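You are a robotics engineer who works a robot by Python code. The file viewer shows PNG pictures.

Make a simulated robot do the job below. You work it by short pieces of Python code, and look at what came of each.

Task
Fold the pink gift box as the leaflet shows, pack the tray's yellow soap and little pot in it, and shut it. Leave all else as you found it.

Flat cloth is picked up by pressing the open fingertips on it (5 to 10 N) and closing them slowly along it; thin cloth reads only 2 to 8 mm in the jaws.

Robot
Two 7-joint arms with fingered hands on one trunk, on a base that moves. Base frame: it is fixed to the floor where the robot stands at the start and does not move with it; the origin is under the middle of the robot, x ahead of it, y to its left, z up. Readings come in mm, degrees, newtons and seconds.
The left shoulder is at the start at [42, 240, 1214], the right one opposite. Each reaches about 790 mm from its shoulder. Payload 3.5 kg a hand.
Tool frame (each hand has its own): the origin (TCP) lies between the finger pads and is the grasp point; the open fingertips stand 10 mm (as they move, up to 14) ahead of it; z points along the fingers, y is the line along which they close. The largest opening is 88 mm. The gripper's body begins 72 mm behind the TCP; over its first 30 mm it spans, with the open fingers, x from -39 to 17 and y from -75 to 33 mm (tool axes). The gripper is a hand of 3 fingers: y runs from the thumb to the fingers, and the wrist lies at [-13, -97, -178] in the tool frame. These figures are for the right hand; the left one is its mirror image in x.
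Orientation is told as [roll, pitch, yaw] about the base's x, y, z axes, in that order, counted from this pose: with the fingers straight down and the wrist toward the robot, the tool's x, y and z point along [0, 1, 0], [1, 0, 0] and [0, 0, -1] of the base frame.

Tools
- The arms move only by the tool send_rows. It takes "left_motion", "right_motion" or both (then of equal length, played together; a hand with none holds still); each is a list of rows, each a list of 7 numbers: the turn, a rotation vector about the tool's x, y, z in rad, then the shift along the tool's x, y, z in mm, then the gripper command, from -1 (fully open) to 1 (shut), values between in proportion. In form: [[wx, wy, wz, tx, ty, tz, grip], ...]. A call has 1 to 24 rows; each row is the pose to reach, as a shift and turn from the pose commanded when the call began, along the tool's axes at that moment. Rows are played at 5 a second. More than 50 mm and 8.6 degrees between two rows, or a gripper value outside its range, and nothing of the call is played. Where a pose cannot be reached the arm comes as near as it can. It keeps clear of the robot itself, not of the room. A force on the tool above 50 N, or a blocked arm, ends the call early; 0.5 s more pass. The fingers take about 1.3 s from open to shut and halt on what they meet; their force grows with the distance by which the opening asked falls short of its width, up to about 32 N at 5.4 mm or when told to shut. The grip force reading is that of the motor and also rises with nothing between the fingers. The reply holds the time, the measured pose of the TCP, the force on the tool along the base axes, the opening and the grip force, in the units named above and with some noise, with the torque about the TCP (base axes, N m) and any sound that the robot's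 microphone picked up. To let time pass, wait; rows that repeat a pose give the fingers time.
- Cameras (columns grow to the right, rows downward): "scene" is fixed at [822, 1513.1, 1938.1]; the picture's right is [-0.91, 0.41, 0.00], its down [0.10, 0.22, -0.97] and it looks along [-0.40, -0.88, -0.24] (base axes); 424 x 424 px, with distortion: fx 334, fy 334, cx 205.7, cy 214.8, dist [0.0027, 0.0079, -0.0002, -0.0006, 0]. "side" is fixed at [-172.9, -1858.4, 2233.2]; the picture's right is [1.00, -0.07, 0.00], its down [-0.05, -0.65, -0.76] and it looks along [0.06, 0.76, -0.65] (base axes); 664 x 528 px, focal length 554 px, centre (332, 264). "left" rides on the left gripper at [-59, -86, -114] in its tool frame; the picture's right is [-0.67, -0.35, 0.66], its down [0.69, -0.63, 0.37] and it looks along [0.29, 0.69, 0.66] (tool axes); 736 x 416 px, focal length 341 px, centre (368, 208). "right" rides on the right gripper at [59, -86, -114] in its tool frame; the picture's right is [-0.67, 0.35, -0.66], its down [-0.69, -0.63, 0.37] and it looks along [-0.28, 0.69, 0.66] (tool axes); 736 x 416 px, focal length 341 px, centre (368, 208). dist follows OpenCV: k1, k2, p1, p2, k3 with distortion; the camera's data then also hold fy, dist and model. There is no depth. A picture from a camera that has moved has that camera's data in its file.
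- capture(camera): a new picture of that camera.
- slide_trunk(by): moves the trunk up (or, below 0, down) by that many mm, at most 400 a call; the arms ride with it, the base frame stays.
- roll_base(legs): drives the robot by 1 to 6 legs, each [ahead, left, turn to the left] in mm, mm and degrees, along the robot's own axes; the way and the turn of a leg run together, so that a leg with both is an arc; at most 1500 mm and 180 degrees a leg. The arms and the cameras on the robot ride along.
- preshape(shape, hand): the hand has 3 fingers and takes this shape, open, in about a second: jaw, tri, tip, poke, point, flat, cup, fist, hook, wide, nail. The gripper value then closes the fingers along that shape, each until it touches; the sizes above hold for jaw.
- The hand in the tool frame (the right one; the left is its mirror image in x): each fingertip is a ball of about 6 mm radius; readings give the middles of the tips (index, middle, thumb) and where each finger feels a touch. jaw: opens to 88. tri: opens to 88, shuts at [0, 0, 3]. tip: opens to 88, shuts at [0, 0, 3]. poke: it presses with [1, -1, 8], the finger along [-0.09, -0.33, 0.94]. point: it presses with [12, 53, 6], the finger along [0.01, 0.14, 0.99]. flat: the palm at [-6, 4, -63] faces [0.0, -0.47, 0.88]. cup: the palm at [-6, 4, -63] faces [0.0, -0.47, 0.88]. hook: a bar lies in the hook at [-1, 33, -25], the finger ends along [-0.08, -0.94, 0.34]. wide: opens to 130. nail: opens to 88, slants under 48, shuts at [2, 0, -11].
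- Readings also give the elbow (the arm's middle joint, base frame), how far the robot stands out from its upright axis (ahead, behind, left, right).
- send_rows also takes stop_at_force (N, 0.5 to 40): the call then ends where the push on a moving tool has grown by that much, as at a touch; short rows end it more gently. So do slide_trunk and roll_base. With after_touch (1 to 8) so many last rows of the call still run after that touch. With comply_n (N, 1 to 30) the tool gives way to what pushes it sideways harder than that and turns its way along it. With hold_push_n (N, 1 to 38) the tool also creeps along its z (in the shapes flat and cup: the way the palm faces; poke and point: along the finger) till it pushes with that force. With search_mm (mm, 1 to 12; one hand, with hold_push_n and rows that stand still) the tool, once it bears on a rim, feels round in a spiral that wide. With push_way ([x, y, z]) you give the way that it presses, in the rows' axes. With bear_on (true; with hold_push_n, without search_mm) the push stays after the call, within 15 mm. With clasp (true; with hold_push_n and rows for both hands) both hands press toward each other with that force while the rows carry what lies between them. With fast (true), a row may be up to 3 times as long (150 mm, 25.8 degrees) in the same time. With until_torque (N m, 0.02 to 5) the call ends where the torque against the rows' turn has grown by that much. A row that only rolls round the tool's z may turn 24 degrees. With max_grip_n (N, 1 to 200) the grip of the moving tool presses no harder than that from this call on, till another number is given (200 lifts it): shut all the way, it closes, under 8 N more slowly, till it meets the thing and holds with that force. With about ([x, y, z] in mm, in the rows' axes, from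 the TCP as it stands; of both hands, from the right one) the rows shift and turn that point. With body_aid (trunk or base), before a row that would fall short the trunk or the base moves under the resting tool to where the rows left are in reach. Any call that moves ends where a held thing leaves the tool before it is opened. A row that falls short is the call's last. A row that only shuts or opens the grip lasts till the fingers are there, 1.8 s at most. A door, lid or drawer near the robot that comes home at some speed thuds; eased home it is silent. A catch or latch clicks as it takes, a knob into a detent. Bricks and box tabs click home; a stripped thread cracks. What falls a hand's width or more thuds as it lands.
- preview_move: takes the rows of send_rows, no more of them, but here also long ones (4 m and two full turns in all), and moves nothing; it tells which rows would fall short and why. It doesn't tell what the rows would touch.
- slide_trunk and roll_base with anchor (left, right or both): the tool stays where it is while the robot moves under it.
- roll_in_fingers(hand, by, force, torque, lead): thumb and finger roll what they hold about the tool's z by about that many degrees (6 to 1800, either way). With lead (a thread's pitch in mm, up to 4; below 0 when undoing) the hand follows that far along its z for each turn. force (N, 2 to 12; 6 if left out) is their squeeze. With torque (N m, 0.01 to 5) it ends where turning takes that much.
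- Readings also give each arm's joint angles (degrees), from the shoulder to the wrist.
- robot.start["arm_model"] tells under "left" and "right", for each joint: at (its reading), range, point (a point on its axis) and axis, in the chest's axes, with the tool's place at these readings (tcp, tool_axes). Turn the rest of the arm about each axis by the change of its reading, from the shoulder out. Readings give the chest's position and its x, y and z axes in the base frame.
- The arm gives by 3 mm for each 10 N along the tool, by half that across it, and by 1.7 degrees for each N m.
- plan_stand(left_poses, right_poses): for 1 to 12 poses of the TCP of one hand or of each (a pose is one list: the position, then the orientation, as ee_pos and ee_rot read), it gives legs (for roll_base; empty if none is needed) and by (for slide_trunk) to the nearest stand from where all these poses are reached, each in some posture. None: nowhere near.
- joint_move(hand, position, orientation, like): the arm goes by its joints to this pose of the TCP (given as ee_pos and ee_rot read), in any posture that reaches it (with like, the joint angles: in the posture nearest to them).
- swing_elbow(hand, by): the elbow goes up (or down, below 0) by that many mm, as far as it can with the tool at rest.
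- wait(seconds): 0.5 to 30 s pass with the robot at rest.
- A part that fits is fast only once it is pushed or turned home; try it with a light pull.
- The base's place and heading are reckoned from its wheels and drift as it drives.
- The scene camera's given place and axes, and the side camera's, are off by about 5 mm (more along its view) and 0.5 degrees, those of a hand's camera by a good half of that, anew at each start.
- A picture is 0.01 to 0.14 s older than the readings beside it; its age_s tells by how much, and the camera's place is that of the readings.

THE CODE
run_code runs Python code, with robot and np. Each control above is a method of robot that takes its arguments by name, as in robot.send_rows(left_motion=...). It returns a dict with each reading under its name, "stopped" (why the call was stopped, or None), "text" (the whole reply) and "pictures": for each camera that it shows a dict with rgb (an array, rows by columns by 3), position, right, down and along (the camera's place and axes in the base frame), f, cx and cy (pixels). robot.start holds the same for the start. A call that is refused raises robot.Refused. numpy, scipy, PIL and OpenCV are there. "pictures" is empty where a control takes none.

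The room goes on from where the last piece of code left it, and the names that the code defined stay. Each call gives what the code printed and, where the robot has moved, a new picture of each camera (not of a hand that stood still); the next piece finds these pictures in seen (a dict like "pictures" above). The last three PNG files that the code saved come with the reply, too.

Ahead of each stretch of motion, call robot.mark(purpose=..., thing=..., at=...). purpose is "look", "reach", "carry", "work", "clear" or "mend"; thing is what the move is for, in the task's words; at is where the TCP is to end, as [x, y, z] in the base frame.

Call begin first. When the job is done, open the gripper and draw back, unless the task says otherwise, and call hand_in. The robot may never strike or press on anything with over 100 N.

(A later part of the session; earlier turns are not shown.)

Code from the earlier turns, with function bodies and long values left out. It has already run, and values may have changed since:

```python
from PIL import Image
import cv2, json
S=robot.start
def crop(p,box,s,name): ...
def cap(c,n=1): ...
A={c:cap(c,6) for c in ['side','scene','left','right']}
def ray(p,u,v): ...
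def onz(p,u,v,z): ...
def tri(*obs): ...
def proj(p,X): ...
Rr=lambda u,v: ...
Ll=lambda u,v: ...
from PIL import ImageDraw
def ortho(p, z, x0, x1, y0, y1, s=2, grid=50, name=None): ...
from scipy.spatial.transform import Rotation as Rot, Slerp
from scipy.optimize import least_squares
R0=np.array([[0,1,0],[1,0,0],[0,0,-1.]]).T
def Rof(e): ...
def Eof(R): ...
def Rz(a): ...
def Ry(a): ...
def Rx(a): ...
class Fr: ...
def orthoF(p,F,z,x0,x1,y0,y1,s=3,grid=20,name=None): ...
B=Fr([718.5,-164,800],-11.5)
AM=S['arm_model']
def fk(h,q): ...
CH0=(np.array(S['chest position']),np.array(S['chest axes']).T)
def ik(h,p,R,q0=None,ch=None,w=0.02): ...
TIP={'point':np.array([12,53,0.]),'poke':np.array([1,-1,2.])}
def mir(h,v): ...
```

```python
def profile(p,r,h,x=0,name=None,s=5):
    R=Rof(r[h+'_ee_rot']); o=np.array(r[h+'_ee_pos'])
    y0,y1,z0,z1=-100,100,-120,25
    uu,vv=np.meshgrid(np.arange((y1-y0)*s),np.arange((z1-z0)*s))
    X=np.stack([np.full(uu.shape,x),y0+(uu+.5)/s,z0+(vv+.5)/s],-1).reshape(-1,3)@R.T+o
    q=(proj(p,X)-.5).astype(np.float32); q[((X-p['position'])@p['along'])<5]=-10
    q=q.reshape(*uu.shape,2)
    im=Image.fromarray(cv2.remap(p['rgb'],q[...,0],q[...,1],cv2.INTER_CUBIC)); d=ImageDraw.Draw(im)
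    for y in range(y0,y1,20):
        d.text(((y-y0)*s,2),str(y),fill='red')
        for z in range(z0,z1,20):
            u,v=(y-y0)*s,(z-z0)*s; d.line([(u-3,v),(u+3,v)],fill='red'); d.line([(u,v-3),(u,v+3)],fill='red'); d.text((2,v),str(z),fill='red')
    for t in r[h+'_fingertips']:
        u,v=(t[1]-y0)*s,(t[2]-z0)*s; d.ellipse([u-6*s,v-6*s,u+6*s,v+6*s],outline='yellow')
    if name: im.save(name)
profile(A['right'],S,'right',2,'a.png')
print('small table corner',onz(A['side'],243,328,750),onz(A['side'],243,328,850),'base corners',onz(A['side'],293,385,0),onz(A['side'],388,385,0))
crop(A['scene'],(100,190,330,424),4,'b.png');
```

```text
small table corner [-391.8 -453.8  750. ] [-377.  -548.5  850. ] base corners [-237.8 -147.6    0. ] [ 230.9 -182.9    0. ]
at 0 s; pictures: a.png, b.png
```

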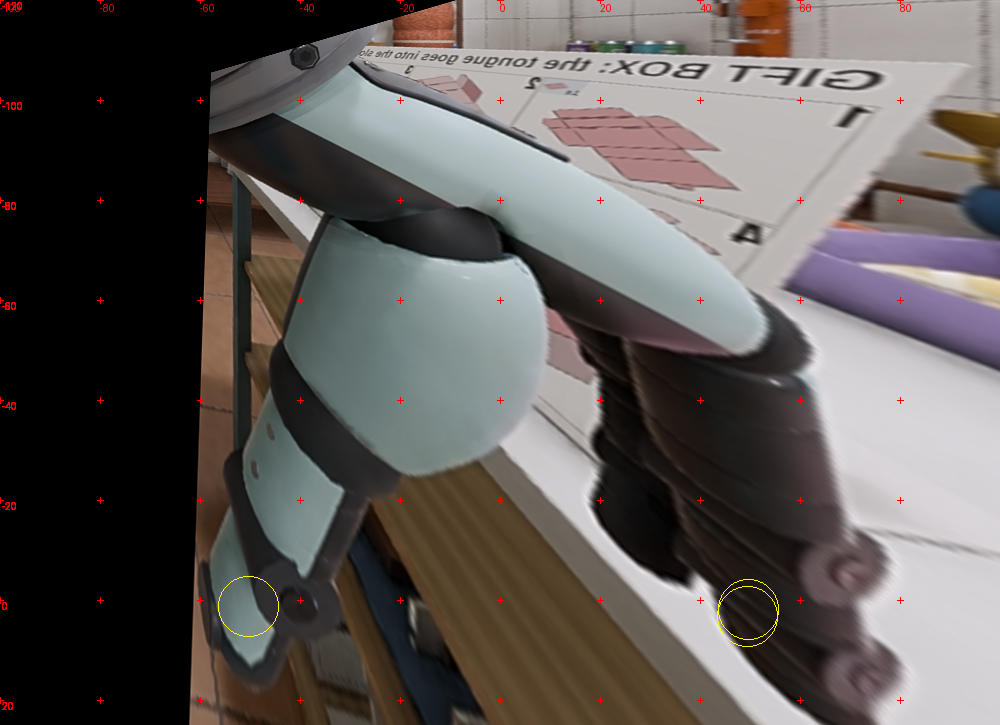

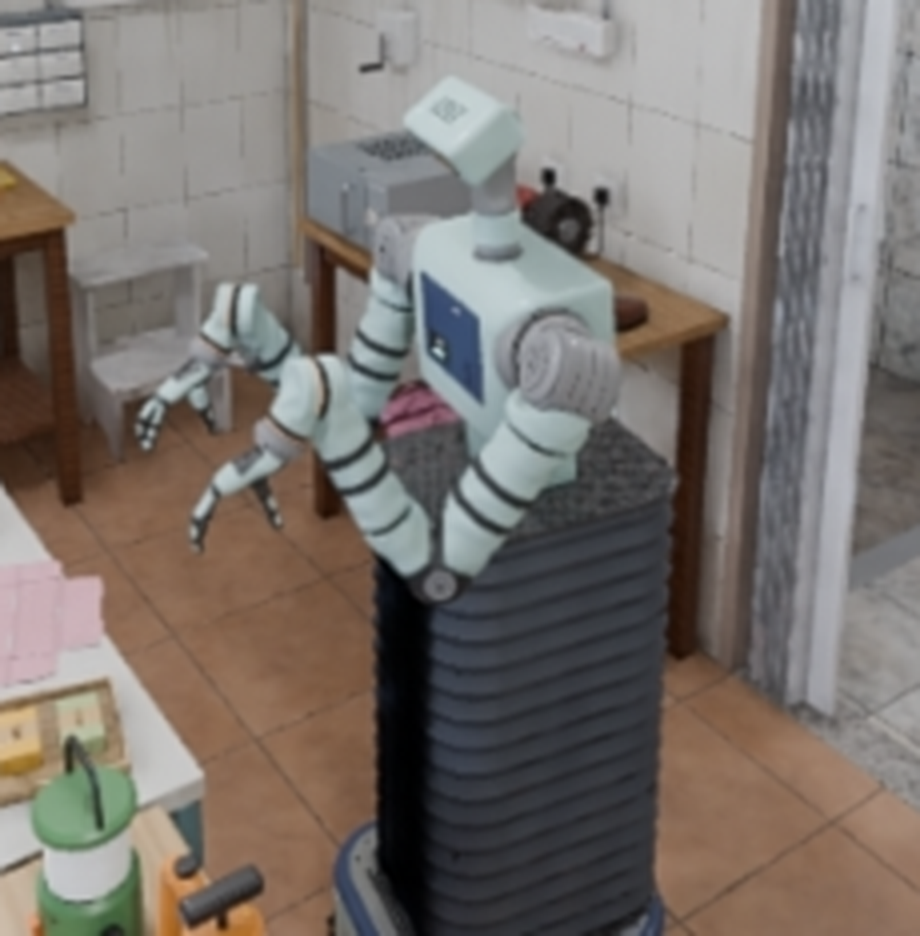

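```python
LAST=dict(S); GR={'left':-1.,'right':-1.}; PIC={}
def upd(r,show=True,keys=('ee_pos','ee_rot','wrist_force','opening')):
    LAST.update({k:v for k,v in r.items() if k!='pictures'})
    PIC.update(r.get('pictures') or {})
    if show:
        for h in('left','right'): print(h,*[f"{k}={r.get(h+'_'+k)}" for k in keys])
        ex=[l for l in r['text'].split('\n') if not any(l.startswith(s) for s in('left_','right_','trunk travel','robot x','stands out','chest '))]
        print('stopped:',r['stopped'],'|',' ; '.join(ex))
    return r
def pose(h): return np.array(LAST[h+'_ee_pos'],float),Rof(LAST[h+'_ee_rot'])
T=Fr([569.4,-160,800],10.0)
tgt=T.w([-500,-20,0])[:2]; cur=np.array(S['robot x, y, heading']); th=10-cur[2]
d=Rz(-cur[2]-th/2)[:2,:2]@(tgt-cur[:2]); print(tgt,d,th)
robot.mark(purpose='reach',thing='pink gift box',at=[float(v) for v in (T.w([-500,-20,0])+Rz(th)@(np.array(S['left_ee_pos'])-[3.6,1.7,800]))])
r=upd(robot.roll_base(legs=[[float(d[0]),float(d[1]),float(th)]])); print(r['text'])
```

```text
[  80.5 -266.5] [  52.7 -274. ] 9.8
left ee_pos=[475.5, -99.0, 1017.6] ee_rot=[0.3, 0.1, 10.0] wrist_force=[1.1, 1.0, 0.6] opening=87.7
right ee_pos=[519.0, -452.7, 963.9] ee_rot=[0.1, 0.1, 10.0] wrist_force=[0.6, -0.4, -0.9] opening=87.5
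stopped: None | clock: 2.4
clock: 2.4
left_ee_pos: [475.5, -99.0, 1017.6]
left_ee_rot: [0.3, 0.1, 10.0]
left_wrist_force: [1.1, 1.0, 0.6]
left_torque: [0.0, -0.01, 0.01]
left_opening: 87.7
left_grip_force: 0.0
left_shape: jaw
left_fingertips: [[-4.7, 49.0, 2.6], [8.7, 49.9, 3.2], [-0.5, -49.5, 0.9]]
left_joint angles: [30.4, -8.6, -13.6, 127.7, 56.2, -162.8, 84.9]
left_elbow: [225.5, -64.9, 957.8]
right_ee_pos: [519.0, -452.7, 963.9]
right_ee_rot: [0.1, 0.1, 10.0]
right_wrist_force: [0.6, -0.4, -0.9]
right_torque: [0.0, -0.01, 0.0]
right_opening: 87.5
right_grip_force: 0.0
right_shape: jaw
right_fingertips: [[5.0, 49.7, 1.9], [-8.1, 49.5, 3.3], [0.8, -50.3, 1.3]]
right_joint angles: [14.9, 9.1, 7.6, 134.9, 63.0, -139.3, 57.4]
right_elbow: [242.4, -525.4, 926.8]
trunk travel left (down, up): [-290.0, 165.0]
robot x, y, heading: [74.8, -266.3, 9.9]
stands out: [487.0, 241.0, 306.0, 341.0]
chest position: [70.9, -269.3, 1213.9]
chest axes: [[0.9819, 0.1736, -0.0755], [-0.174, 0.9847, 0.002], [0.0747, 0.0112, 0.9971]]
at 2 s; pictures: scene, right, left, side
```

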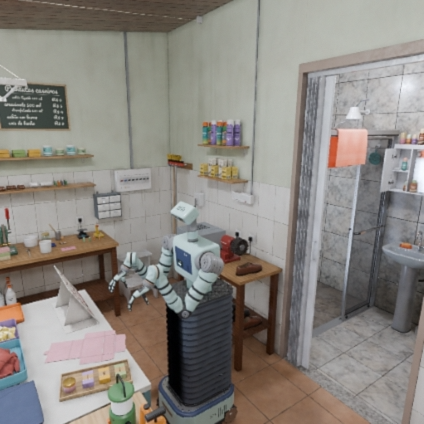

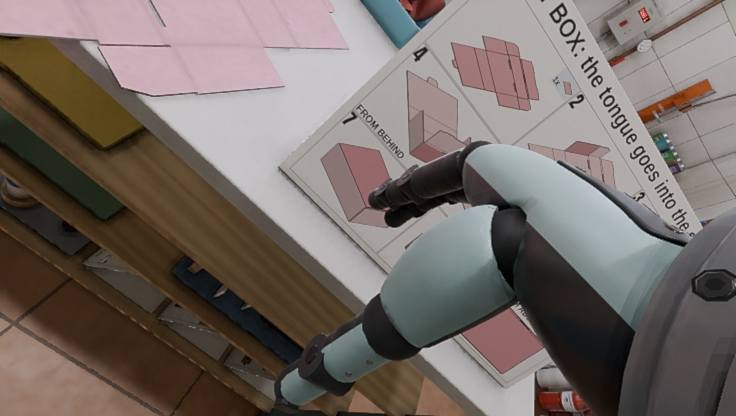

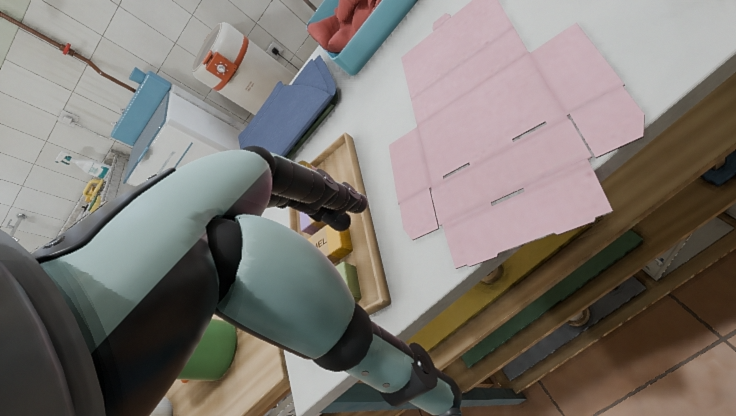

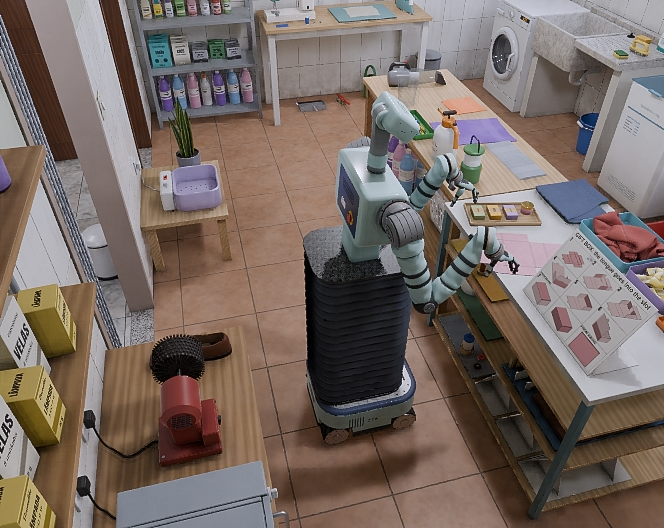

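```python
A1={c:seen[c] for c in seen}
crop(seen['right'],(270,0,660,260),3.4,'a.png')
def panels(sl=0,sr=0,el=0,er=0,fo=0,ft=0,fi=0,bk=0,ld=0,tg=0):
    # hinge lines at mid thickness (z=1); returns polygons in the box frame
    def hinge(o,ax,a):
        R=Rot.from_rotvec(np.array(ax,float)*np.radians(a)).as_matrix(); M=np.eye(4); o=np.array(o,float); M[:3,:3]=R; M[:3,3]=o-R@o; return M
    def ap(M,pts): 
        p=np.array([[a,b,1.,1] for a,b in pts]); return (p@M.T)[:,:3]
    I=np.eye(4); P={}
    P['base']=ap(I,[(-56,-81.5),(56,-81.5),(56,81.5),(-56,81.5)])
    for s,n in((1,'l'),(-1,'r')):
        P['slot'+n]=ap(I,[(-52,27*s),(-47.5,27*s),(-47.5,63*s),(-52,63*s)])
        M=hinge((0,81.5*s,1),(s,0,0),sl if s>0 else sr)
        P['s'+n]=ap(M,[(-53,81.5*s),(53,81.5*s),(53,135*s),(-53,135*s)])
        M=M@hinge((-53,0,1),(0,1,0),el if s>0 else er)
        P['e'+n]=ap(M,[(-53,85*s),(-53,133*s),(-95,133*s),(-113,123*s),(-113,85*s)])
    M=hinge((-56,0,1),(0,1,0),fo); P['fo']=ap(M,[(-56,-82.5),(-56,82.5),(-110,82.5),(-110,-82.5)])
    M=M@hinge((-110,0,1),(0,1,0),ft); P['slot']=ap(M,[(-110.5,-17.5),(-110.5,17.5),(-114.5,17.5),(-114.5,-17.5)])
    M=M@hinge((-116,0,1),(0,1,0),fi); P['fi']=ap(M,[(-116,-78),(-116,78),(-167,75.5),(-167,62),(-170,60),(-170,29),(-167,27),(-167,-27),(-170,-29),(-170,-60),(-167,-62),(-167,-75.5)])
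    M=hinge((56,0,1),(0,-1,0),bk); P['bk']=ap(M,[(56,-81.5),(56,81.5),(112,81.5),(112,-81.5)])
    M=M@hinge((112,0,1),(0,-1,0),ld); P['ld']=ap(M,[(112,-81.5),(112,81.5),(220,81.5),(220,-81.5)])
    M=M@hinge((220,0,1),(0,-1,0),tg); P['tg']=ap(M,[(220,-16),(220,16),(231,16),(241,11),(241,-11),(231,-16)])
    return P
def overlay(p,F,ang={},box=None,s=2,name=None,extra=[],col=(0,200,0)):
    box=box or (0,0,p['rgb'].shape[1],p['rgb'].shape[0])
    im=Image.fromarray(p['rgb']).crop(box); im=im.resize((int(im.width*s),int(im.height*s)),Image.LANCZOS); d=ImageDraw.Draw(im)
    for poly in list(panels(**ang).values())+list(extra):
        W=F.w(poly)
        for a,b in zip(W,np.roll(W,-1,0)):
            L=np.linspace(a,b,12); L=L[(L-p['position'])@p['along']>20]
            if len(L)>1: d.line([tuple(x) for x in (proj(p,L)-box[:2])*s],fill=col)
    if name: im.save(name)
    return im
edge=[B.l(T.w([[0,-400,0],[0,300,0]]))]
overlay(seen['left'],B,box=(360,0,700,300),s=3.5,name='b.png',extra=edge)
overlay(seen['right'],B,box=(0,0,400,200),s=3,name='c.png',extra=edge);
```

```text
at 2 s; pictures: a.png, b.png, c.png
```

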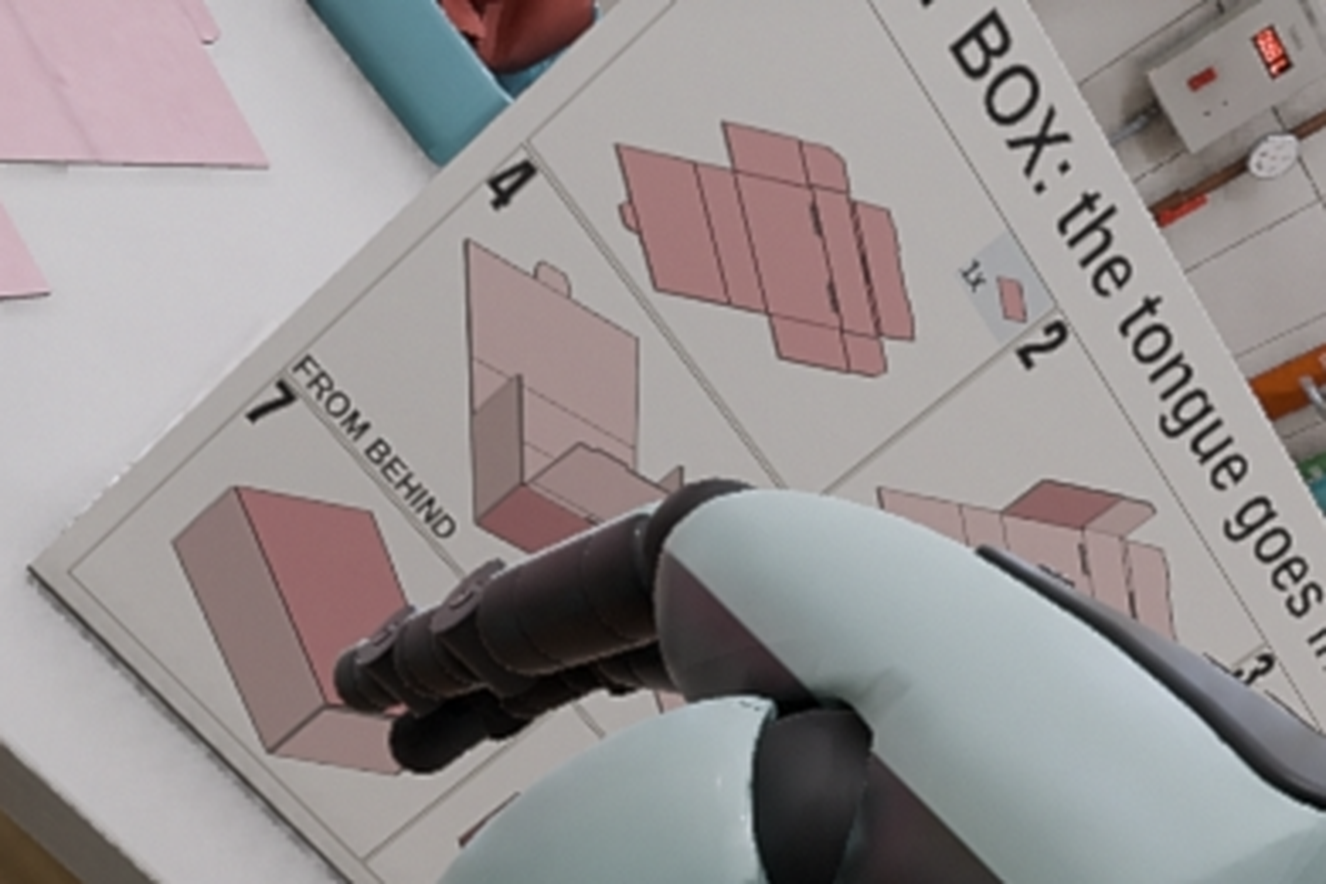

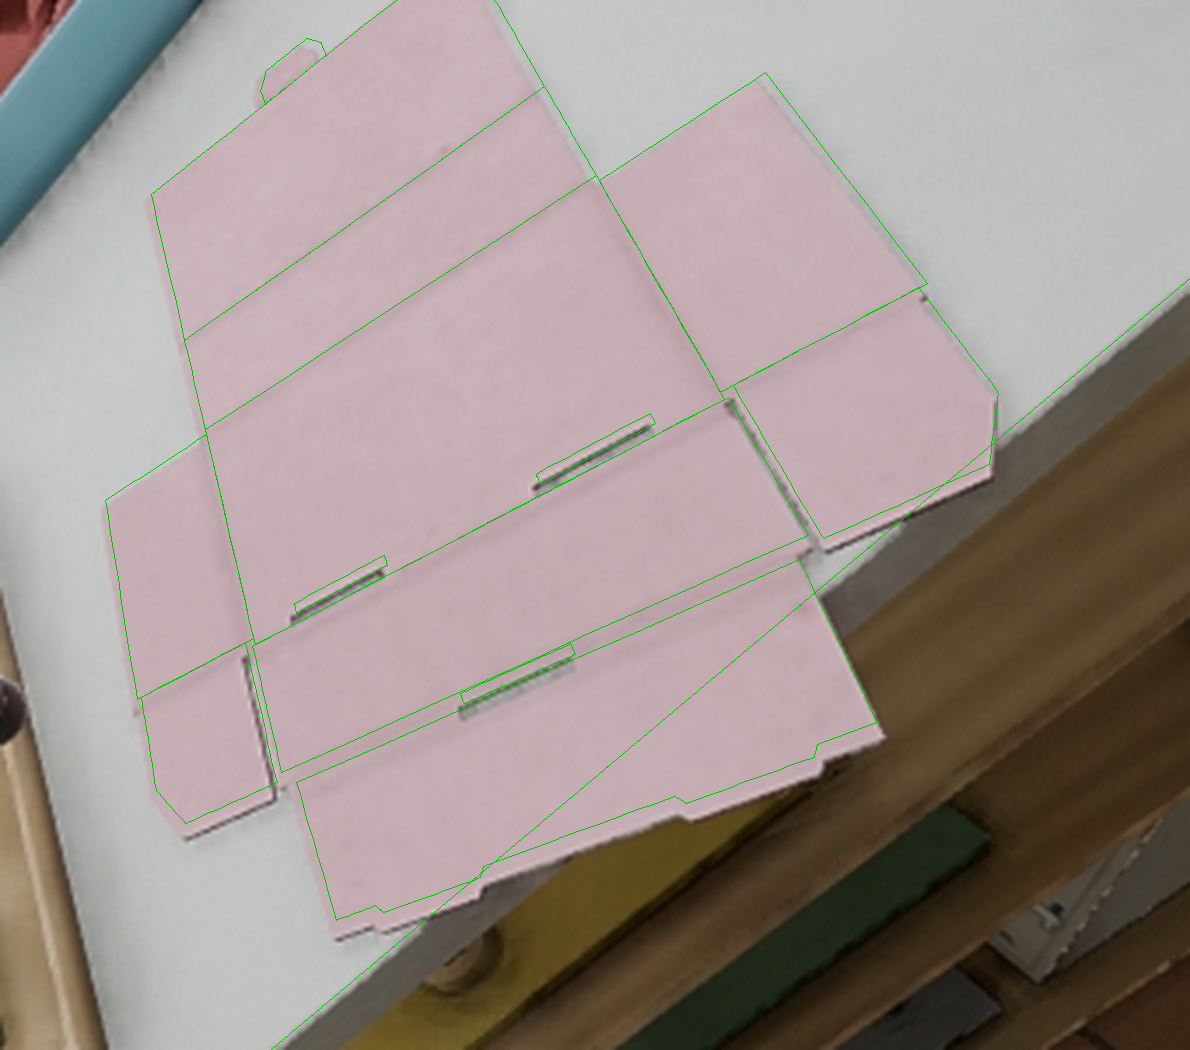

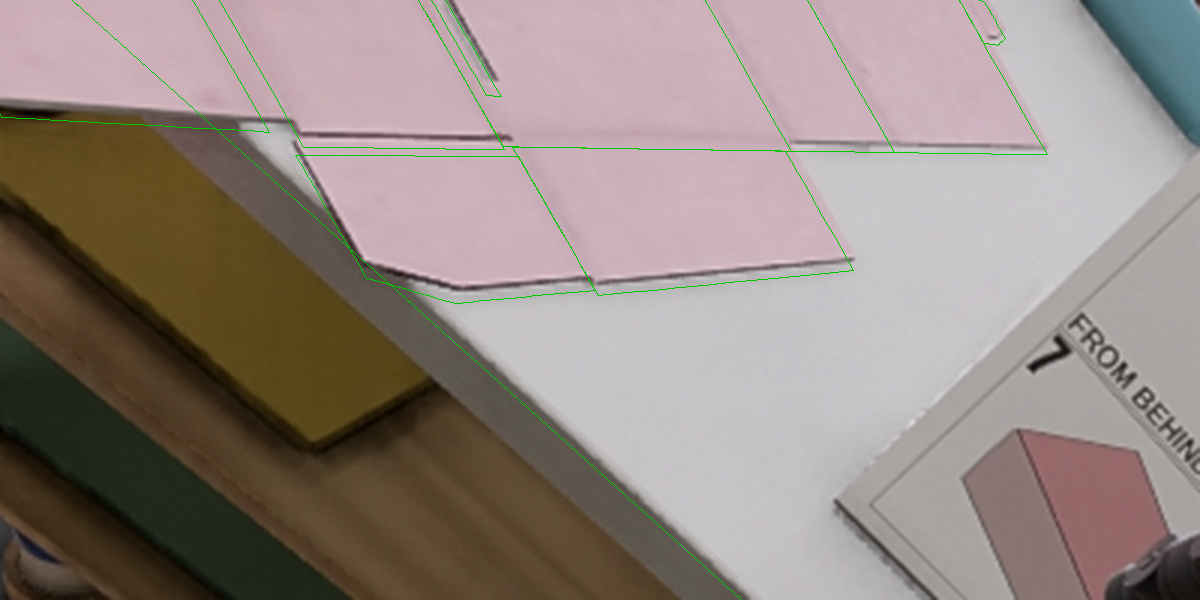

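```python
from scipy.interpolate import PchipInterpolator
from scipy.spatial.transform import RotationSpline
B=Fr(B.w([-2,3,0]),-11.5)
def curve(wps,n=None,step=38,ang=7.2,ease=True):
    # wps: (p,R,g) with the first as the start; returns rows (p,R,g)
    P=np.array([w[0] for w in wps],float); Rs=Rot.from_matrix(np.array([w[1] for w in wps])); G=np.array([w[2] for w in wps],float)
    c=[max(np.linalg.norm(P[i+1]-P[i])/step,np.degrees((Rs[i+1]*Rs[i].inv()).magnitude())/ang,abs(G[i+1]-G[i])/0.35,0.05) for i in range(len(P)-1)]
    s=np.r_[0,np.cumsum(c)]; fp=PchipInterpolator(s,P); sl=Slerp(s,Rs)
    N=n or int(np.ceil(s[-1]+(1 if ease else 0)))
    while True:
        w=np.ones(N)
        if ease and N>=4: w[0]=.6; w[-1]=.45
        t=np.minimum(np.cumsum(w)/w.sum()*s[-1],s[-1])
        out=[(fp(x),sl(x).as_matrix(),float(np.interp(x,s,G))) for x in t]
        al=[wps[0]]+out
        ok=all(np.linalg.norm(a[0]-b[0])<49 and np.degrees(Rot.from_matrix(a[1].T@b[1]).magnitude())<8.45 for a,b in zip(al,al[1:]))
        if ok: return out
        N+=1
def now(h): p,R=pose(h); return (p,R,GR[h])
def torows(h,L):
    p0,Rr0=pose(h)
    return [[float(x) for x in np.r_[Rot.from_matrix(Rr0.T@R).as_rotvec(),Rr0.T@(p-p0),np.clip(g,-1,1)]] for p,R,g in L]
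def pad(D):
    n=max(len(v) for v in D.values()); return {h:v+[v[-1]]*(n-len(v)) for h,v in D.items()},n
def go(left=None,right=None,show=True,**kw):
    D,n=pad({h:list(v) for h,v in(('left',left),('right',right)) if v})
    k=int(np.ceil(n/24)); m=int(np.ceil(n/k))
    for i in range(0,n,m):
        r=robot.send_rows(**{h+'_motion':torows(h,v[i:i+m]) for h,v in D.items()},**kw)
        for h,v in D.items(): GR[h]=v[i:i+m][-1][2]
        upd(r,show and (i+m>=n or r['stopped'] is not None))
        if r['stopped']: break
    return r
def prev(left=None,right=None):
    D,n=pad({h:list(v) for h,v in(('left',left),('right',right)) if v})
    idx=np.unique(np.linspace(0,n-1,min(n,24)).round().astype(int))
    r=robot.preview_move(**{h+'_motion':torows(h,[v[i] for i in idx]) for h,v in D.items()})
    print('preview',n,'rows:',r['text'][:900]); return r
def W(F,p,e,g,pt=(0,0,0)):
    R=F.R@Rof(e); return (F.w(p)-R@np.array(pt,float),R,g)
def mark(purpose,thing,w): robot.mark(purpose=purpose,thing=thing,at=[round(float(x),1) for x in w[0]])
def gop(op): return 1-2*op/88.
B2=Fr(T.w([26,-20,0]),10.0)
Lh=lambda F,z:W(F,(10,25,z),(0,1.3,-50),-1)
Lr=curve([now('left'),Lh(B,70),Lh(B,25)])
Rpre=W(B2,(-110,-190,40),(0,-55,58),gop(50),pt=(0,-31,2))
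Rr_=curve([now('right'),Rpre])
print(len(Lr),len(Rr_),Rpre[0],Lh(B,25)[0])
prev(left=Lr+curve([Lh(B,25),Lh(B,10),Lh(B2,10)]),right=Rr_);
```

```text
13 12 [ 529.2 -366.4  866.5] [ 731.9 -138.2  825. ]
preview 19 rows: left hand would fall short: row 9, 10, 11, 12, 13, 14, 15, 16 (row 9: the arm is stretched; short by 5.0 mm and 1.0 degrees; another posture of the arm reaches the last pose; with body_aid the robot looks for a place from which the rows are in reach)
left fingertips at the last pose, as now bent (base frame): [[637.0, -183.0, 809.0], [647.0, -173.0, 808.0], [565.0, -115.0, 812.0]]
right fingertips at the last pose, as now bent (base frame): [[535.0, -336.0, 908.0], [548.0, -340.0, 908.0], [518.0, -391.0, 828.0]]
at 2 s; pictures: scene, side
```

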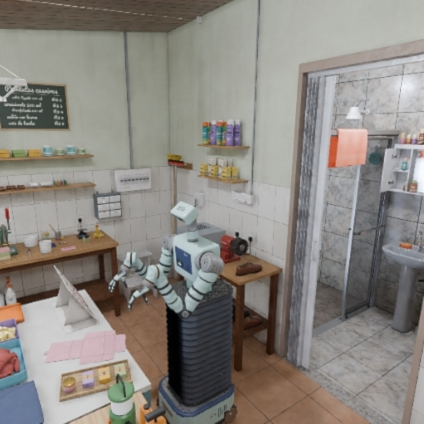

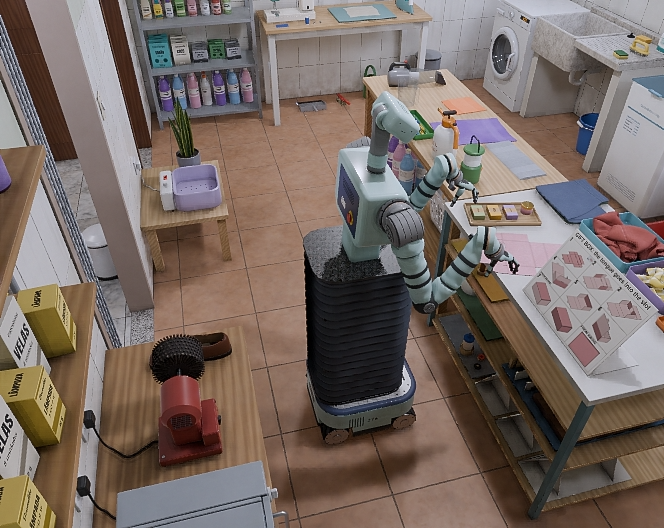

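```python
def chest(dz=0,dx=0): 
    Rc=np.array(LAST['chest axes']).T; return (np.array(LAST['chest position'])+[0,0,dz]+T.R@[dx,0,0],Rc)
def chk(h,ws,dz=0,dx=0,q=None):
    q=np.array(LAST[h+'_joint angles']) if q is None else q
    for w in ws:
        q,e,pts=ik(h,w[0],w[1],q,chest(dz,dx)); print(h[0],'err %.1f'%e,q.round(),'elbow',T.l(pts[3]).round(),'wr',T.l(pts[5]).round())
for dz in (0,-60,-100):
    print(dz)
    chk('left',[Lh(B,60),Lh(B,10),Lh(B2,10),W(B2,(-44,122,-9),(0,-60,-58),0,pt=(0,-31,2))],dz)
    chk('right',[Rpre,W(B2,(-44,-122,-9),(0,-60,58),0,pt=(0,-31,2)),W(B2,(-44,-70,38),(0,-35,58),0,pt=(0,-31,2))],dz)
```

```text
0
l err 42.9 [ 75.   1.   1.  11.  63. -68. -52.] elbow [-170.  152.  336.] wr [ 97.  93. 249.]
l err 57.5 [ 71.   0.   0.  11.  62. -62. -56.] elbow [-178.  154.  313.] wr [ 82.  95. 206.]
l err 66.5 [ 71.  -3.  -1.   4.  54. -53. -38.] elbow [-184.  136.  310.] wr [ 57.  70. 169.]
l err 49.7 [  44.   10.   44.    4.  119. -103. -106.] elbow [-247.  259.  203.] wr [-69. 278. -21.]
r err 0.0 [  10.   -9.   35.   91.  117. -109.  -55.] elbow [-417. -228.  116.] wr [-171. -374.   89.]
r err 0.0 [  23.  -10.   39.   63.  111. -101.  -77.] elbow [-355. -214.  135.] wr [-107. -309.   24.]
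r err 0.0 [ 22. -21.  26.  89.  73. -93. -52.] elbow [-368. -156.  146.] wr [ -90. -230.  147.]
-60
l err 29.7 [ 81.   4. -11.  11.  78. -74. -46.] elbow [-163.  151.  304.] wr [112.  91. 244.]
l err 40.4 [ 76.   3. -18.  11.  81. -67. -50.] elbow [-169.  152.  280.] wr [100.  93. 198.]
l err 86.6 [ 77.  -1. -11.   4.  66. -62. -30.] elbow [-174.  129.  282.] wr [ 83.  63. 171.]
l err 85.4 [  48.   12.   31.    4.  133. -106. -100.] elbow [-229.  258.  163.] wr [-36. 286. -48.]
r err 0.1 [  13.  -12.   37.  103.  116. -114.  -41.] elbow [-407. -213.   59.] wr [-171. -374.   89.]
r err 0.0 [  23.  -16.   41.   80.  107. -105.  -63.] elbow [-361. -185.   79.] wr [-107. -309.   24.]
r err 0.0 [  24.  -21.   23.   98.   73. -100.  -39.] elbow [-361. -153.   89.] wr [ -90. -230.  147.]
-100
l err 23.6 [ 84.   4.   6.  11.  63. -80. -43.] elbow [-159.  151.  284.] wr [119.  90. 242.]
l err 31.5 [ 80.   2.   6.  11.  61. -74. -47.] elbow [-164.  151.  260.] wr [110.  91. 195.]
l err 96.7 [ 82.  -1.   3.   4.  54. -69. -26.] elbow [-167.  131.  267.] wr [ 96.  60. 176.]
l err 107.6 [  52.   13.   38.    4.  126. -108.  -95.] elbow [-218.  263.  138.] wr [-12. 291. -60.]
r err 0.0 [  14.  -12.   37.  109.  116. -115.  -32.] elbow [-399. -212.   21.] wr [-171. -374.   89.]
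r err 0.0 [  24.  -18.   41.   88.  106. -107.  -55.] elbow [-360. -174.   42.] wr [-107. -309.   24.]
r err 0.0 [  26.  -21.   22.  103.   74. -105.  -30.] elbow [-351. -151.   54.] wr [ -90. -230.  147.]
at 2 s; pictures: none, as the robot has not moved
```

```python
for h in AM: AM[h]['range'][3][0]=14.
for dx,dz in ((75,0),(90,0),(75,-60),(100,40)):
    print(dx,dz)
    Lh=lambda F,z:W(F,(5,25,z),(0,1.3,-45),-1)
    chk('left',[Lh(B,60),Lh(B,10),Lh(B2,10),W(B2,(-44,122,-9),(0,-60,-58),0,pt=(0,-31,2))],dz,dx)
    chk('right',[Rpre,W(B2,(-44,-122,-9),(0,-60,58),0,pt=(0,-31,2)),W(B2,(-44,-70,38),(0,-35,58),0,pt=(0,-31,2)),W(B2,(-100,-50,-9),(0,-55,60),0,pt=(0,-31,2)),W(B2,(-60,0,50),(0,0,0),0)],dz,dx)
print('pedestal',[T.l(onz(seen['side'],u,v,z)).round() for u,v,z in [(304,236,930),(318,278,930),(398,272,930),(408,385,300)]])
crop(seen['side'],(270,60,560,460),2.5,'a.png');
```

```text
75 0
l err 0.1 [ 55.   0.  -5.  48.  62. -85. -26.] elbow [-140.  173.  241.] wr [134.  85. 240.]
l err 0.0 [ 57.  -0.  -6.  34.  61. -73. -38.] elbow [-136.  166.  249.] wr [134.  85. 190.]
l err 0.0 [ 19. -11.  -8.  92.  36. -91.  -4.] elbow [-299.  150.  134.] wr [-26.  80. 190.]
l err 0.0 [   8.  -15.   32.   80.  116. -104.  -72.] elbow [-354.  156.  120.] wr [-107.  269.   24.]
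r err 0.0 [  -0.  -15.   37.  103.  123. -119.  -49.] elbow [-397. -198.  116.] wr [-171. -374.   89.]
r err 0.0 [  12.  -19.   41.   81.  113. -112.  -69.] elbow [-340. -176.  126.] wr [-107. -309.   24.]
r err 0.0 [  5. -21.  14. 105.  77. -94. -48.] elbow [-368. -158.  129.] wr [ -90. -230.  147.]
r err 0.0 [ -6. -21.  16.  93. 106. -94. -75.] elbow [-418. -160.  127.] wr [-156. -237.   40.]
r err 0.0 [  3. -21. -28. 107.  -5. -95.  48.] elbow [-381. -139.  135.] wr [-131.  -33.  228.]
90 0
l err 0.0 [ 51.   0.  -6.  55.  62. -89. -22.] elbow [-138.  177.  224.] wr [134.  85. 240.]
l err 0.0 [ 52.  -1.  -7.  44.  60. -77. -32.] elbow [-138.  173.  226.] wr [134.  85. 190.]
l err 0.0 [ 16. -11. -10.  95.  37. -92.  -2.] elbow [-296.  154.  129.] wr [-26.  80. 190.]
l err 0.0 [   5.  -15.   30.   83.  117. -104.  -72.] elbow [-354.  155.  118.] wr [-107.  269.   24.]
r err 0.0 [  -2.  -16.   37.  105.  125. -121.  -48.] elbow [-393. -193.  117.] wr [-171. -374.   89.]
r err 0.0 [  10.  -21.   41.   84.  114. -114.  -68.] elbow [-336. -169.  127.] wr [-107. -309.   24.]
r err 0.0 [  2. -21.  12. 107.  77. -94. -48.] elbow [-368. -158.  128.] wr [ -90. -230.  147.]
r err 0.0 [ -9. -21.  14.  95. 106. -94. -75.] elbow [-418. -159.  129.] wr [-156. -237.   40.]
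r err 0.0 [ -1. -21. -30. 109.  -7. -95.  48.] elbow [-381. -139.  135.] wr [-131.  -33.  228.]
75 -60
l err 0.0 [ 57.   0.  -3.  57.  65. -97. -16.] elbow [-135.  173.  188.] wr [134.  85. 240.]
l err 0.0 [ 55.  -0.  -4.  50.  62. -88. -25.] elbow [-140.  172.  181.] wr [134.  85. 190.]
l err 0.0 [  23.  -11.   -8.  100.   42. -105.    6.] elbow [-282.  149.   80.] wr [-26.  80. 190.]
l err 0.0 [   7.  -18.   31.   95.  114. -105.  -59.] elbow [-361.  139.   63.] wr [-107.  269.   24.]
r err 0.4 [  -4.  -10.   29.  115.  122. -110.  -41.] elbow [-412. -221.   52.] wr [-171. -374.   89.]
r err 0.0 [   7.  -18.   31.   95.  114. -105.  -59.] elbow [-361. -179.   62.] wr [-107. -309.   24.]
r err 0.0 [   7.  -21.   12.  114.   76. -101.  -34.] elbow [-357. -156.   70.] wr [ -90. -230.  147.]
r err 0.0 [ -9. -21.  10. 107. 102. -93. -63.] elbow [-430. -158.   69.] wr [-156. -237.   40.]
r err 0.0 [   9.  -21.  -29.  114.    3. -112.   55.] elbow [-353. -137.   79.] wr [-131.  -33.  228.]
100 40
l err 0.0 [ 49.  -0.  -8.  52.  60. -82. -27.] elbow [-138.  179.  253.] wr [134.  85. 240.]
l err 0.0 [ 51.  -1.  -8.  38.  59. -69. -39.] elbow [-131.  171.  262.] wr [134.  85. 190.]
l err 0.0 [ 13. -11. -10.  91.  33. -83.  -9.] elbow [-302.  153.  165.] wr [-26.  80. 190.]
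l err 0.0 [   6.  -13.   32.   73.  119. -105.  -80.] elbow [-340.  165.  157.] wr [-107.  269.   24.]
r err 0.1 [  -6.  -11.   32.   97.  125. -114.  -60.] elbow [-403. -216.  154.] wr [-171. -374.   89.]
r err 0.0 [   7.  -15.   35.   74.  118. -107.  -78.] elbow [-336. -198.  158.] wr [-107. -309.   24.]
r err 0.0 [ -1. -21.  13. 102.  78. -90. -57.] elbow [-368. -159.  167.] wr [ -90. -230.  147.]
r err 0.0 [ -8. -21.  18.  86. 108. -96. -82.] elbow [-402. -161.  168.] wr [-156. -237.   40.]
r err 0.0 [ -6. -21. -30. 105. -12. -84.  44.] elbow [-392. -139.  175.] wr [-131.  -33.  228.]
pedestal [array([-711.,  129.,  130.]), array([-714., -121.,  130.]), array([-430., -160.,  130.]), array([-347., -197., -500.])]
at 2 s; pictures: a.png
```

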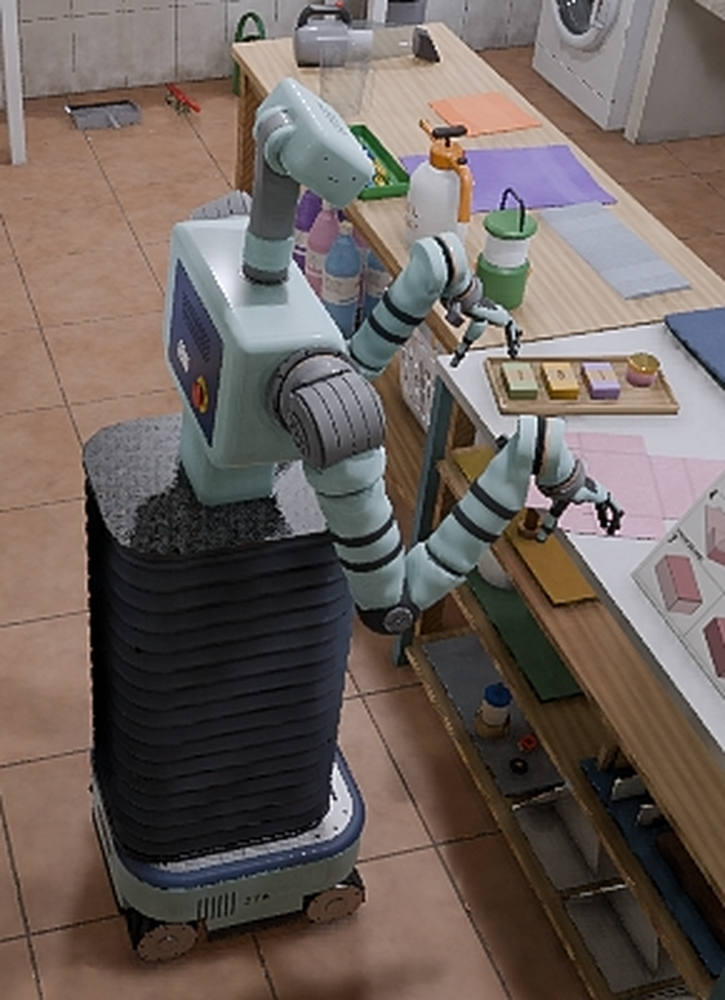

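```python
mark('reach','pink gift box',Lh(B,25))
upd(robot.roll_base(legs=[[65,0,0]])); print(LAST['robot x, y, heading'])
Rpre=W(B2,(-85,-175,25),(0,-55,55),gop(50),pt=(0,-31,2))
Lr=curve([now('left'),Lh(B,70),Lh(B,25)])
Rr_=curve([now('right'),Rpre],n=len(Lr))
r=prev(left=Lr+curve([Lh(B,25),Lh(B,10),Lh(B2,10)]),right=Rr_)
if 'short' not in r['text']: go(left=Lr,right=Rr_)
```

```text
left ee_pos=[539.9, -85.3, 1017.8] ee_rot=[0.2, 0.2, 10.0] wrist_force=[-0.5, 0.7, -0.2] opening=87.7
right ee_pos=[584.6, -440.3, 965.4] ee_rot=[0.1, 0.2, 10.0] wrist_force=[-0.2, -0.3, 0.7] opening=87.5
stopped: None | clock: 4.0
[139.2, -253.5, 10.0]
preview 18 rows: every row is in reach
left fingertips at the last pose, as now bent (base frame): [[635.0, -182.0, 809.0], [644.0, -171.0, 808.0], [557.0, -121.0, 812.0]]
right fingertips at the last pose, as now bent (base frame): [[558.0, -318.0, 892.0], [571.0, -322.0, 892.0], [538.0, -372.0, 811.0]]
left ee_pos=[726.1, -137.2, 826.4] ee_rot=[0.0, 1.2, -56.7] wrist_force=[-0.6, -0.1, -0.3] opening=87.7
right ee_pos=[550.6, -346.7, 852.4] ee_rot=[-0.3, -55.3, 65.3] wrist_force=[0.2, 0.8, -1.0] opening=48.8
stopped: None | clock: 7.4 ; left joints allow a turn about the tool's z of: [0.0, -110.0] ; right joints allow a turn about the tool's z of: [50.0, -360.0]
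at 7 s; pictures: scene, right, left, side
```

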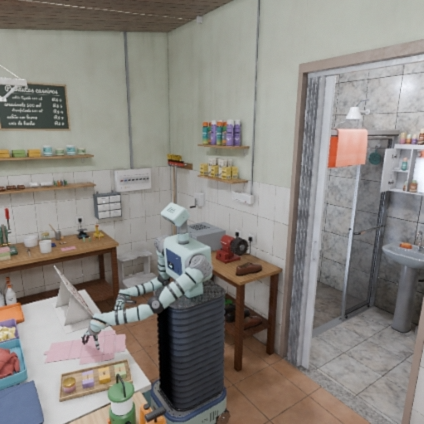

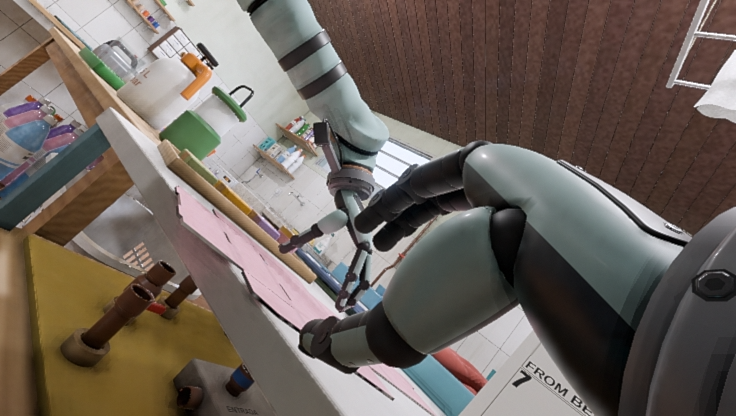

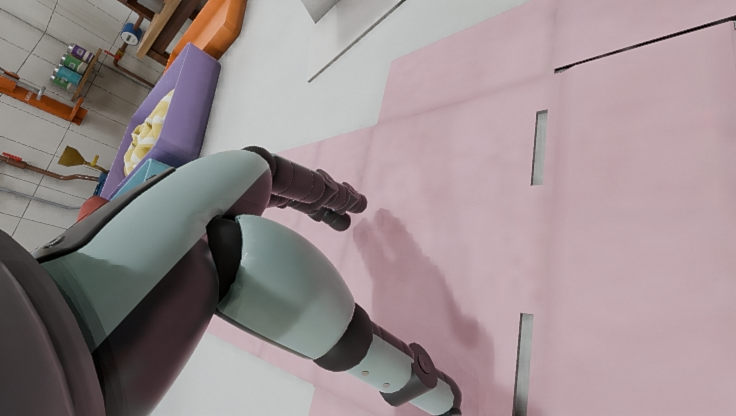

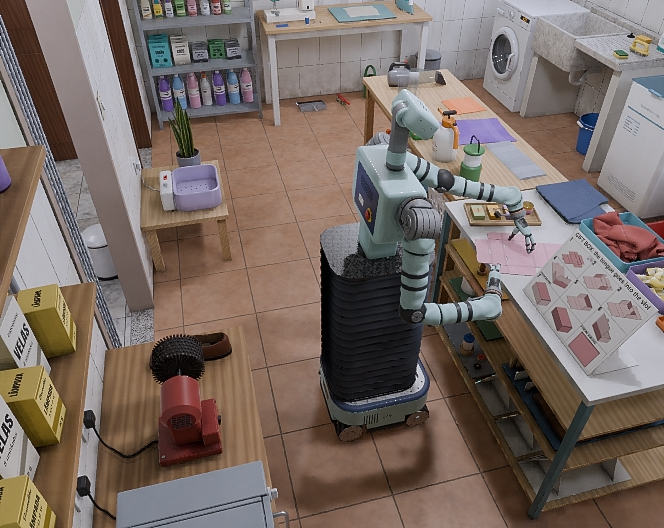

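```python
A2={c:seen[c] for c in seen}; A2r=dict(LAST)
edge=[B.l(T.w([[0,-400,0],[0,300,0]]))]
overlay(seen['left'],B,s=1.8,name='a.png',extra=edge)
overlay(seen['right'],B,box=(80,90,480,416),s=3,name='b.png',extra=edge)
def tips(h,r=None):
    r=r or LAST; return np.array(r[h+'_ee_pos'])+np.array(r[h+'_fingertips'])@Rof(r[h+'_ee_rot']).T
print(LAST['right_fingertips'],B.l(tips('left')),T.l(tips('right')))
print(proj(seen['left'],tips('left')),proj(seen['right'],tips('left')),proj(seen['right'],tips('right')))
```

```text
[[4.7, 30.3, 2.7], [-9.1, 31.5, 3.8], [0.5, -31.0, 2.3]] [[ 35.3 -13.3  22.8]
 [ 45.4  -4.4  22.2]
 [-31.1  59.6  26.5]] [[ -43.7 -161.9   75.8]
 [ -31.5 -168.5   76.2]
 [ -60.3 -193.3   25.6]]
[[357.6 200.3]
 [342.  216.3]
 [438.9 382.1]] [[339.5 305.2]
 [341.3 306.5]
 [285.1 249.1]] [[364.  225.5]
 [381.1 242.2]
 [315.7 337. ]]
at 7 s; pictures: a.png, b.png
```

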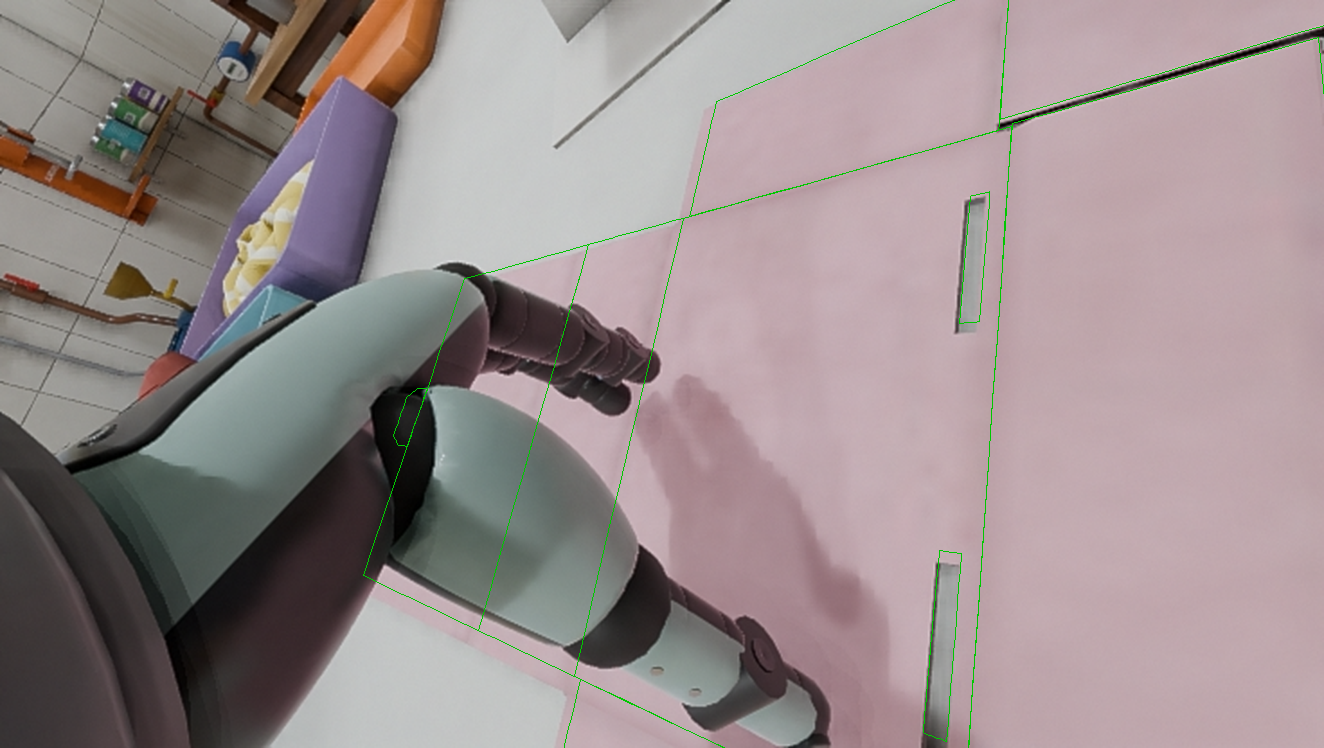

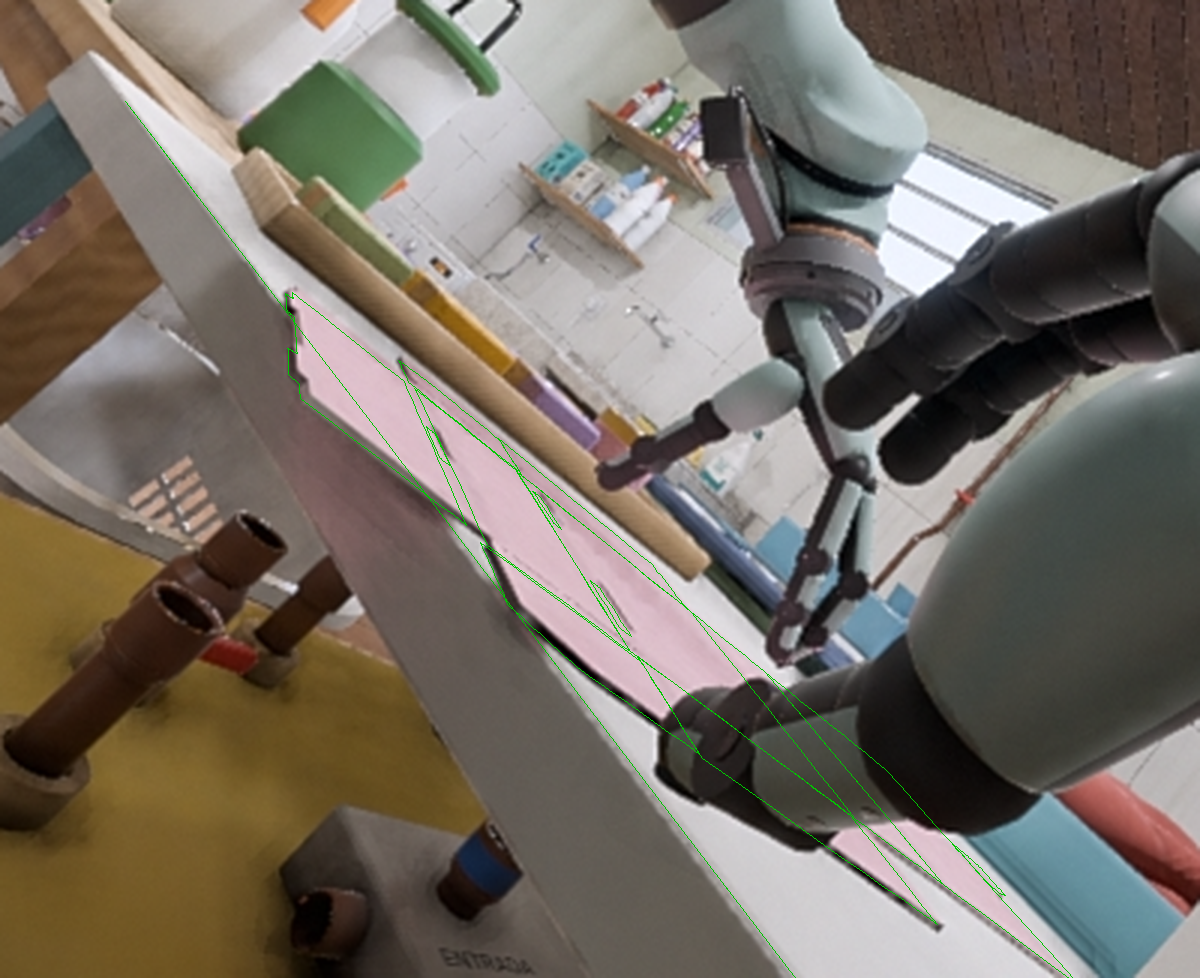

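```python
B=Fr(B.w([1,2.5,0]),-11.5)
Lh=lambda F,z:W(F,(9,25,z),(0,-1.1,-45),-1)
mark('reach','pink gift box',Lh(B,10))
rows=curve([now('left'),Lh(B,16)],n=2)+[Lh(B,z) for z in (13,11,9.5,8,6.5,5)]
r=go(left=rows,stop_at_force=4); print(B.l(tips('left')),r['text'])
```

```text
left ee_pos=[733.4, -135.2, 811.2] ee_rot=[-0.1, -1.3, -56.3] wrist_force=[0.3, -0.2, 1.8] opening=88.2
right ee_pos=[550.7, -346.7, 852.5] ee_rot=[-0.3, -55.3, 65.3] wrist_force=[0.5, -0.1, -0.9] opening=48.8
stopped: stopped in row 7 (left hand): the force on the tool changed by as much as was asked; the commanded pose now lies on the row's line, as far along as the tool got | clock: 9.5 ; left joints allow a turn about the tool's z of: [0.0, -100.0] ; stopped in row 7 (left hand): the force on the tool changed by as much as was asked; the commanded pose now lies on the row's line, as far along as the tool got
[[ 41.3 -12.2   9.7]
 [ 51.4  -3.3   9.1]
 [-26.7  61.8   9.9]] clock: 9.5
left_ee_pos: [733.4, -135.2, 811.2]
left_ee_rot: [-0.1, -1.3, -56.3]
left_wrist_force: [0.3, -0.2, 1.8]
left_torque: [-0.02, -0.04, 0.0]
left_opening: 88.2
left_grip_force: 0.0
left_shape: jaw
left_fingertips: [[-4.7, 49.0, 2.6], [8.7, 49.9, 3.2], [-0.1, -51.4, 0.1]]
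left_touch: [-, [7.9, 52.0, 9.6], [0.5, -51.4, 8.2]]
left_joint angles: [64.3, 3.1, -20.3, 21.7, 78.8, -62.9, -45.6]
left_elbow: [416.7, -15.3, 1078.4]
right_ee_pos: [550.7, -346.7, 852.5]
right_ee_rot: [-0.3, -55.3, 65.3]
right_wrist_force: [0.5, -0.1, -0.9]
right_torque: [-0.04, -0.03, 0.0]
right_opening: 48.8
right_grip_force: 0.0
right_shape: jaw
right_fingertips: [[4.7, 30.3, 2.7], [-9.1, 31.5, 3.8], [0.5, -31.0, 2.3]]
right_joint angles: [-7.4, 14.6, 1.7, 97.7, 128.1, -67.1, -77.4]
right_elbow: [193.4, -569.7, 923.1]
left joints allow a turn about the tool's z of: [0.0, -100.0]
trunk travel left (down, up): [-290.0, 165.0]
robot x, y, heading: [138.8, -253.6, 10.0]
stands out: [647.0, 257.0, 307.0, 395.0]
chest position: [133.7, -256.3, 1214.2]
chest axes: [[0.9819, 0.1736, -0.0754], [-0.174, 0.9847, 0.0007], [0.0744, 0.0124, 0.9971]]
stopped in row 7 (left hand): the force on the tool changed by as much as was asked; the commanded pose now lies on the row's line, as far along as the tool got
at 10 s; pictures: scene, left, side
```

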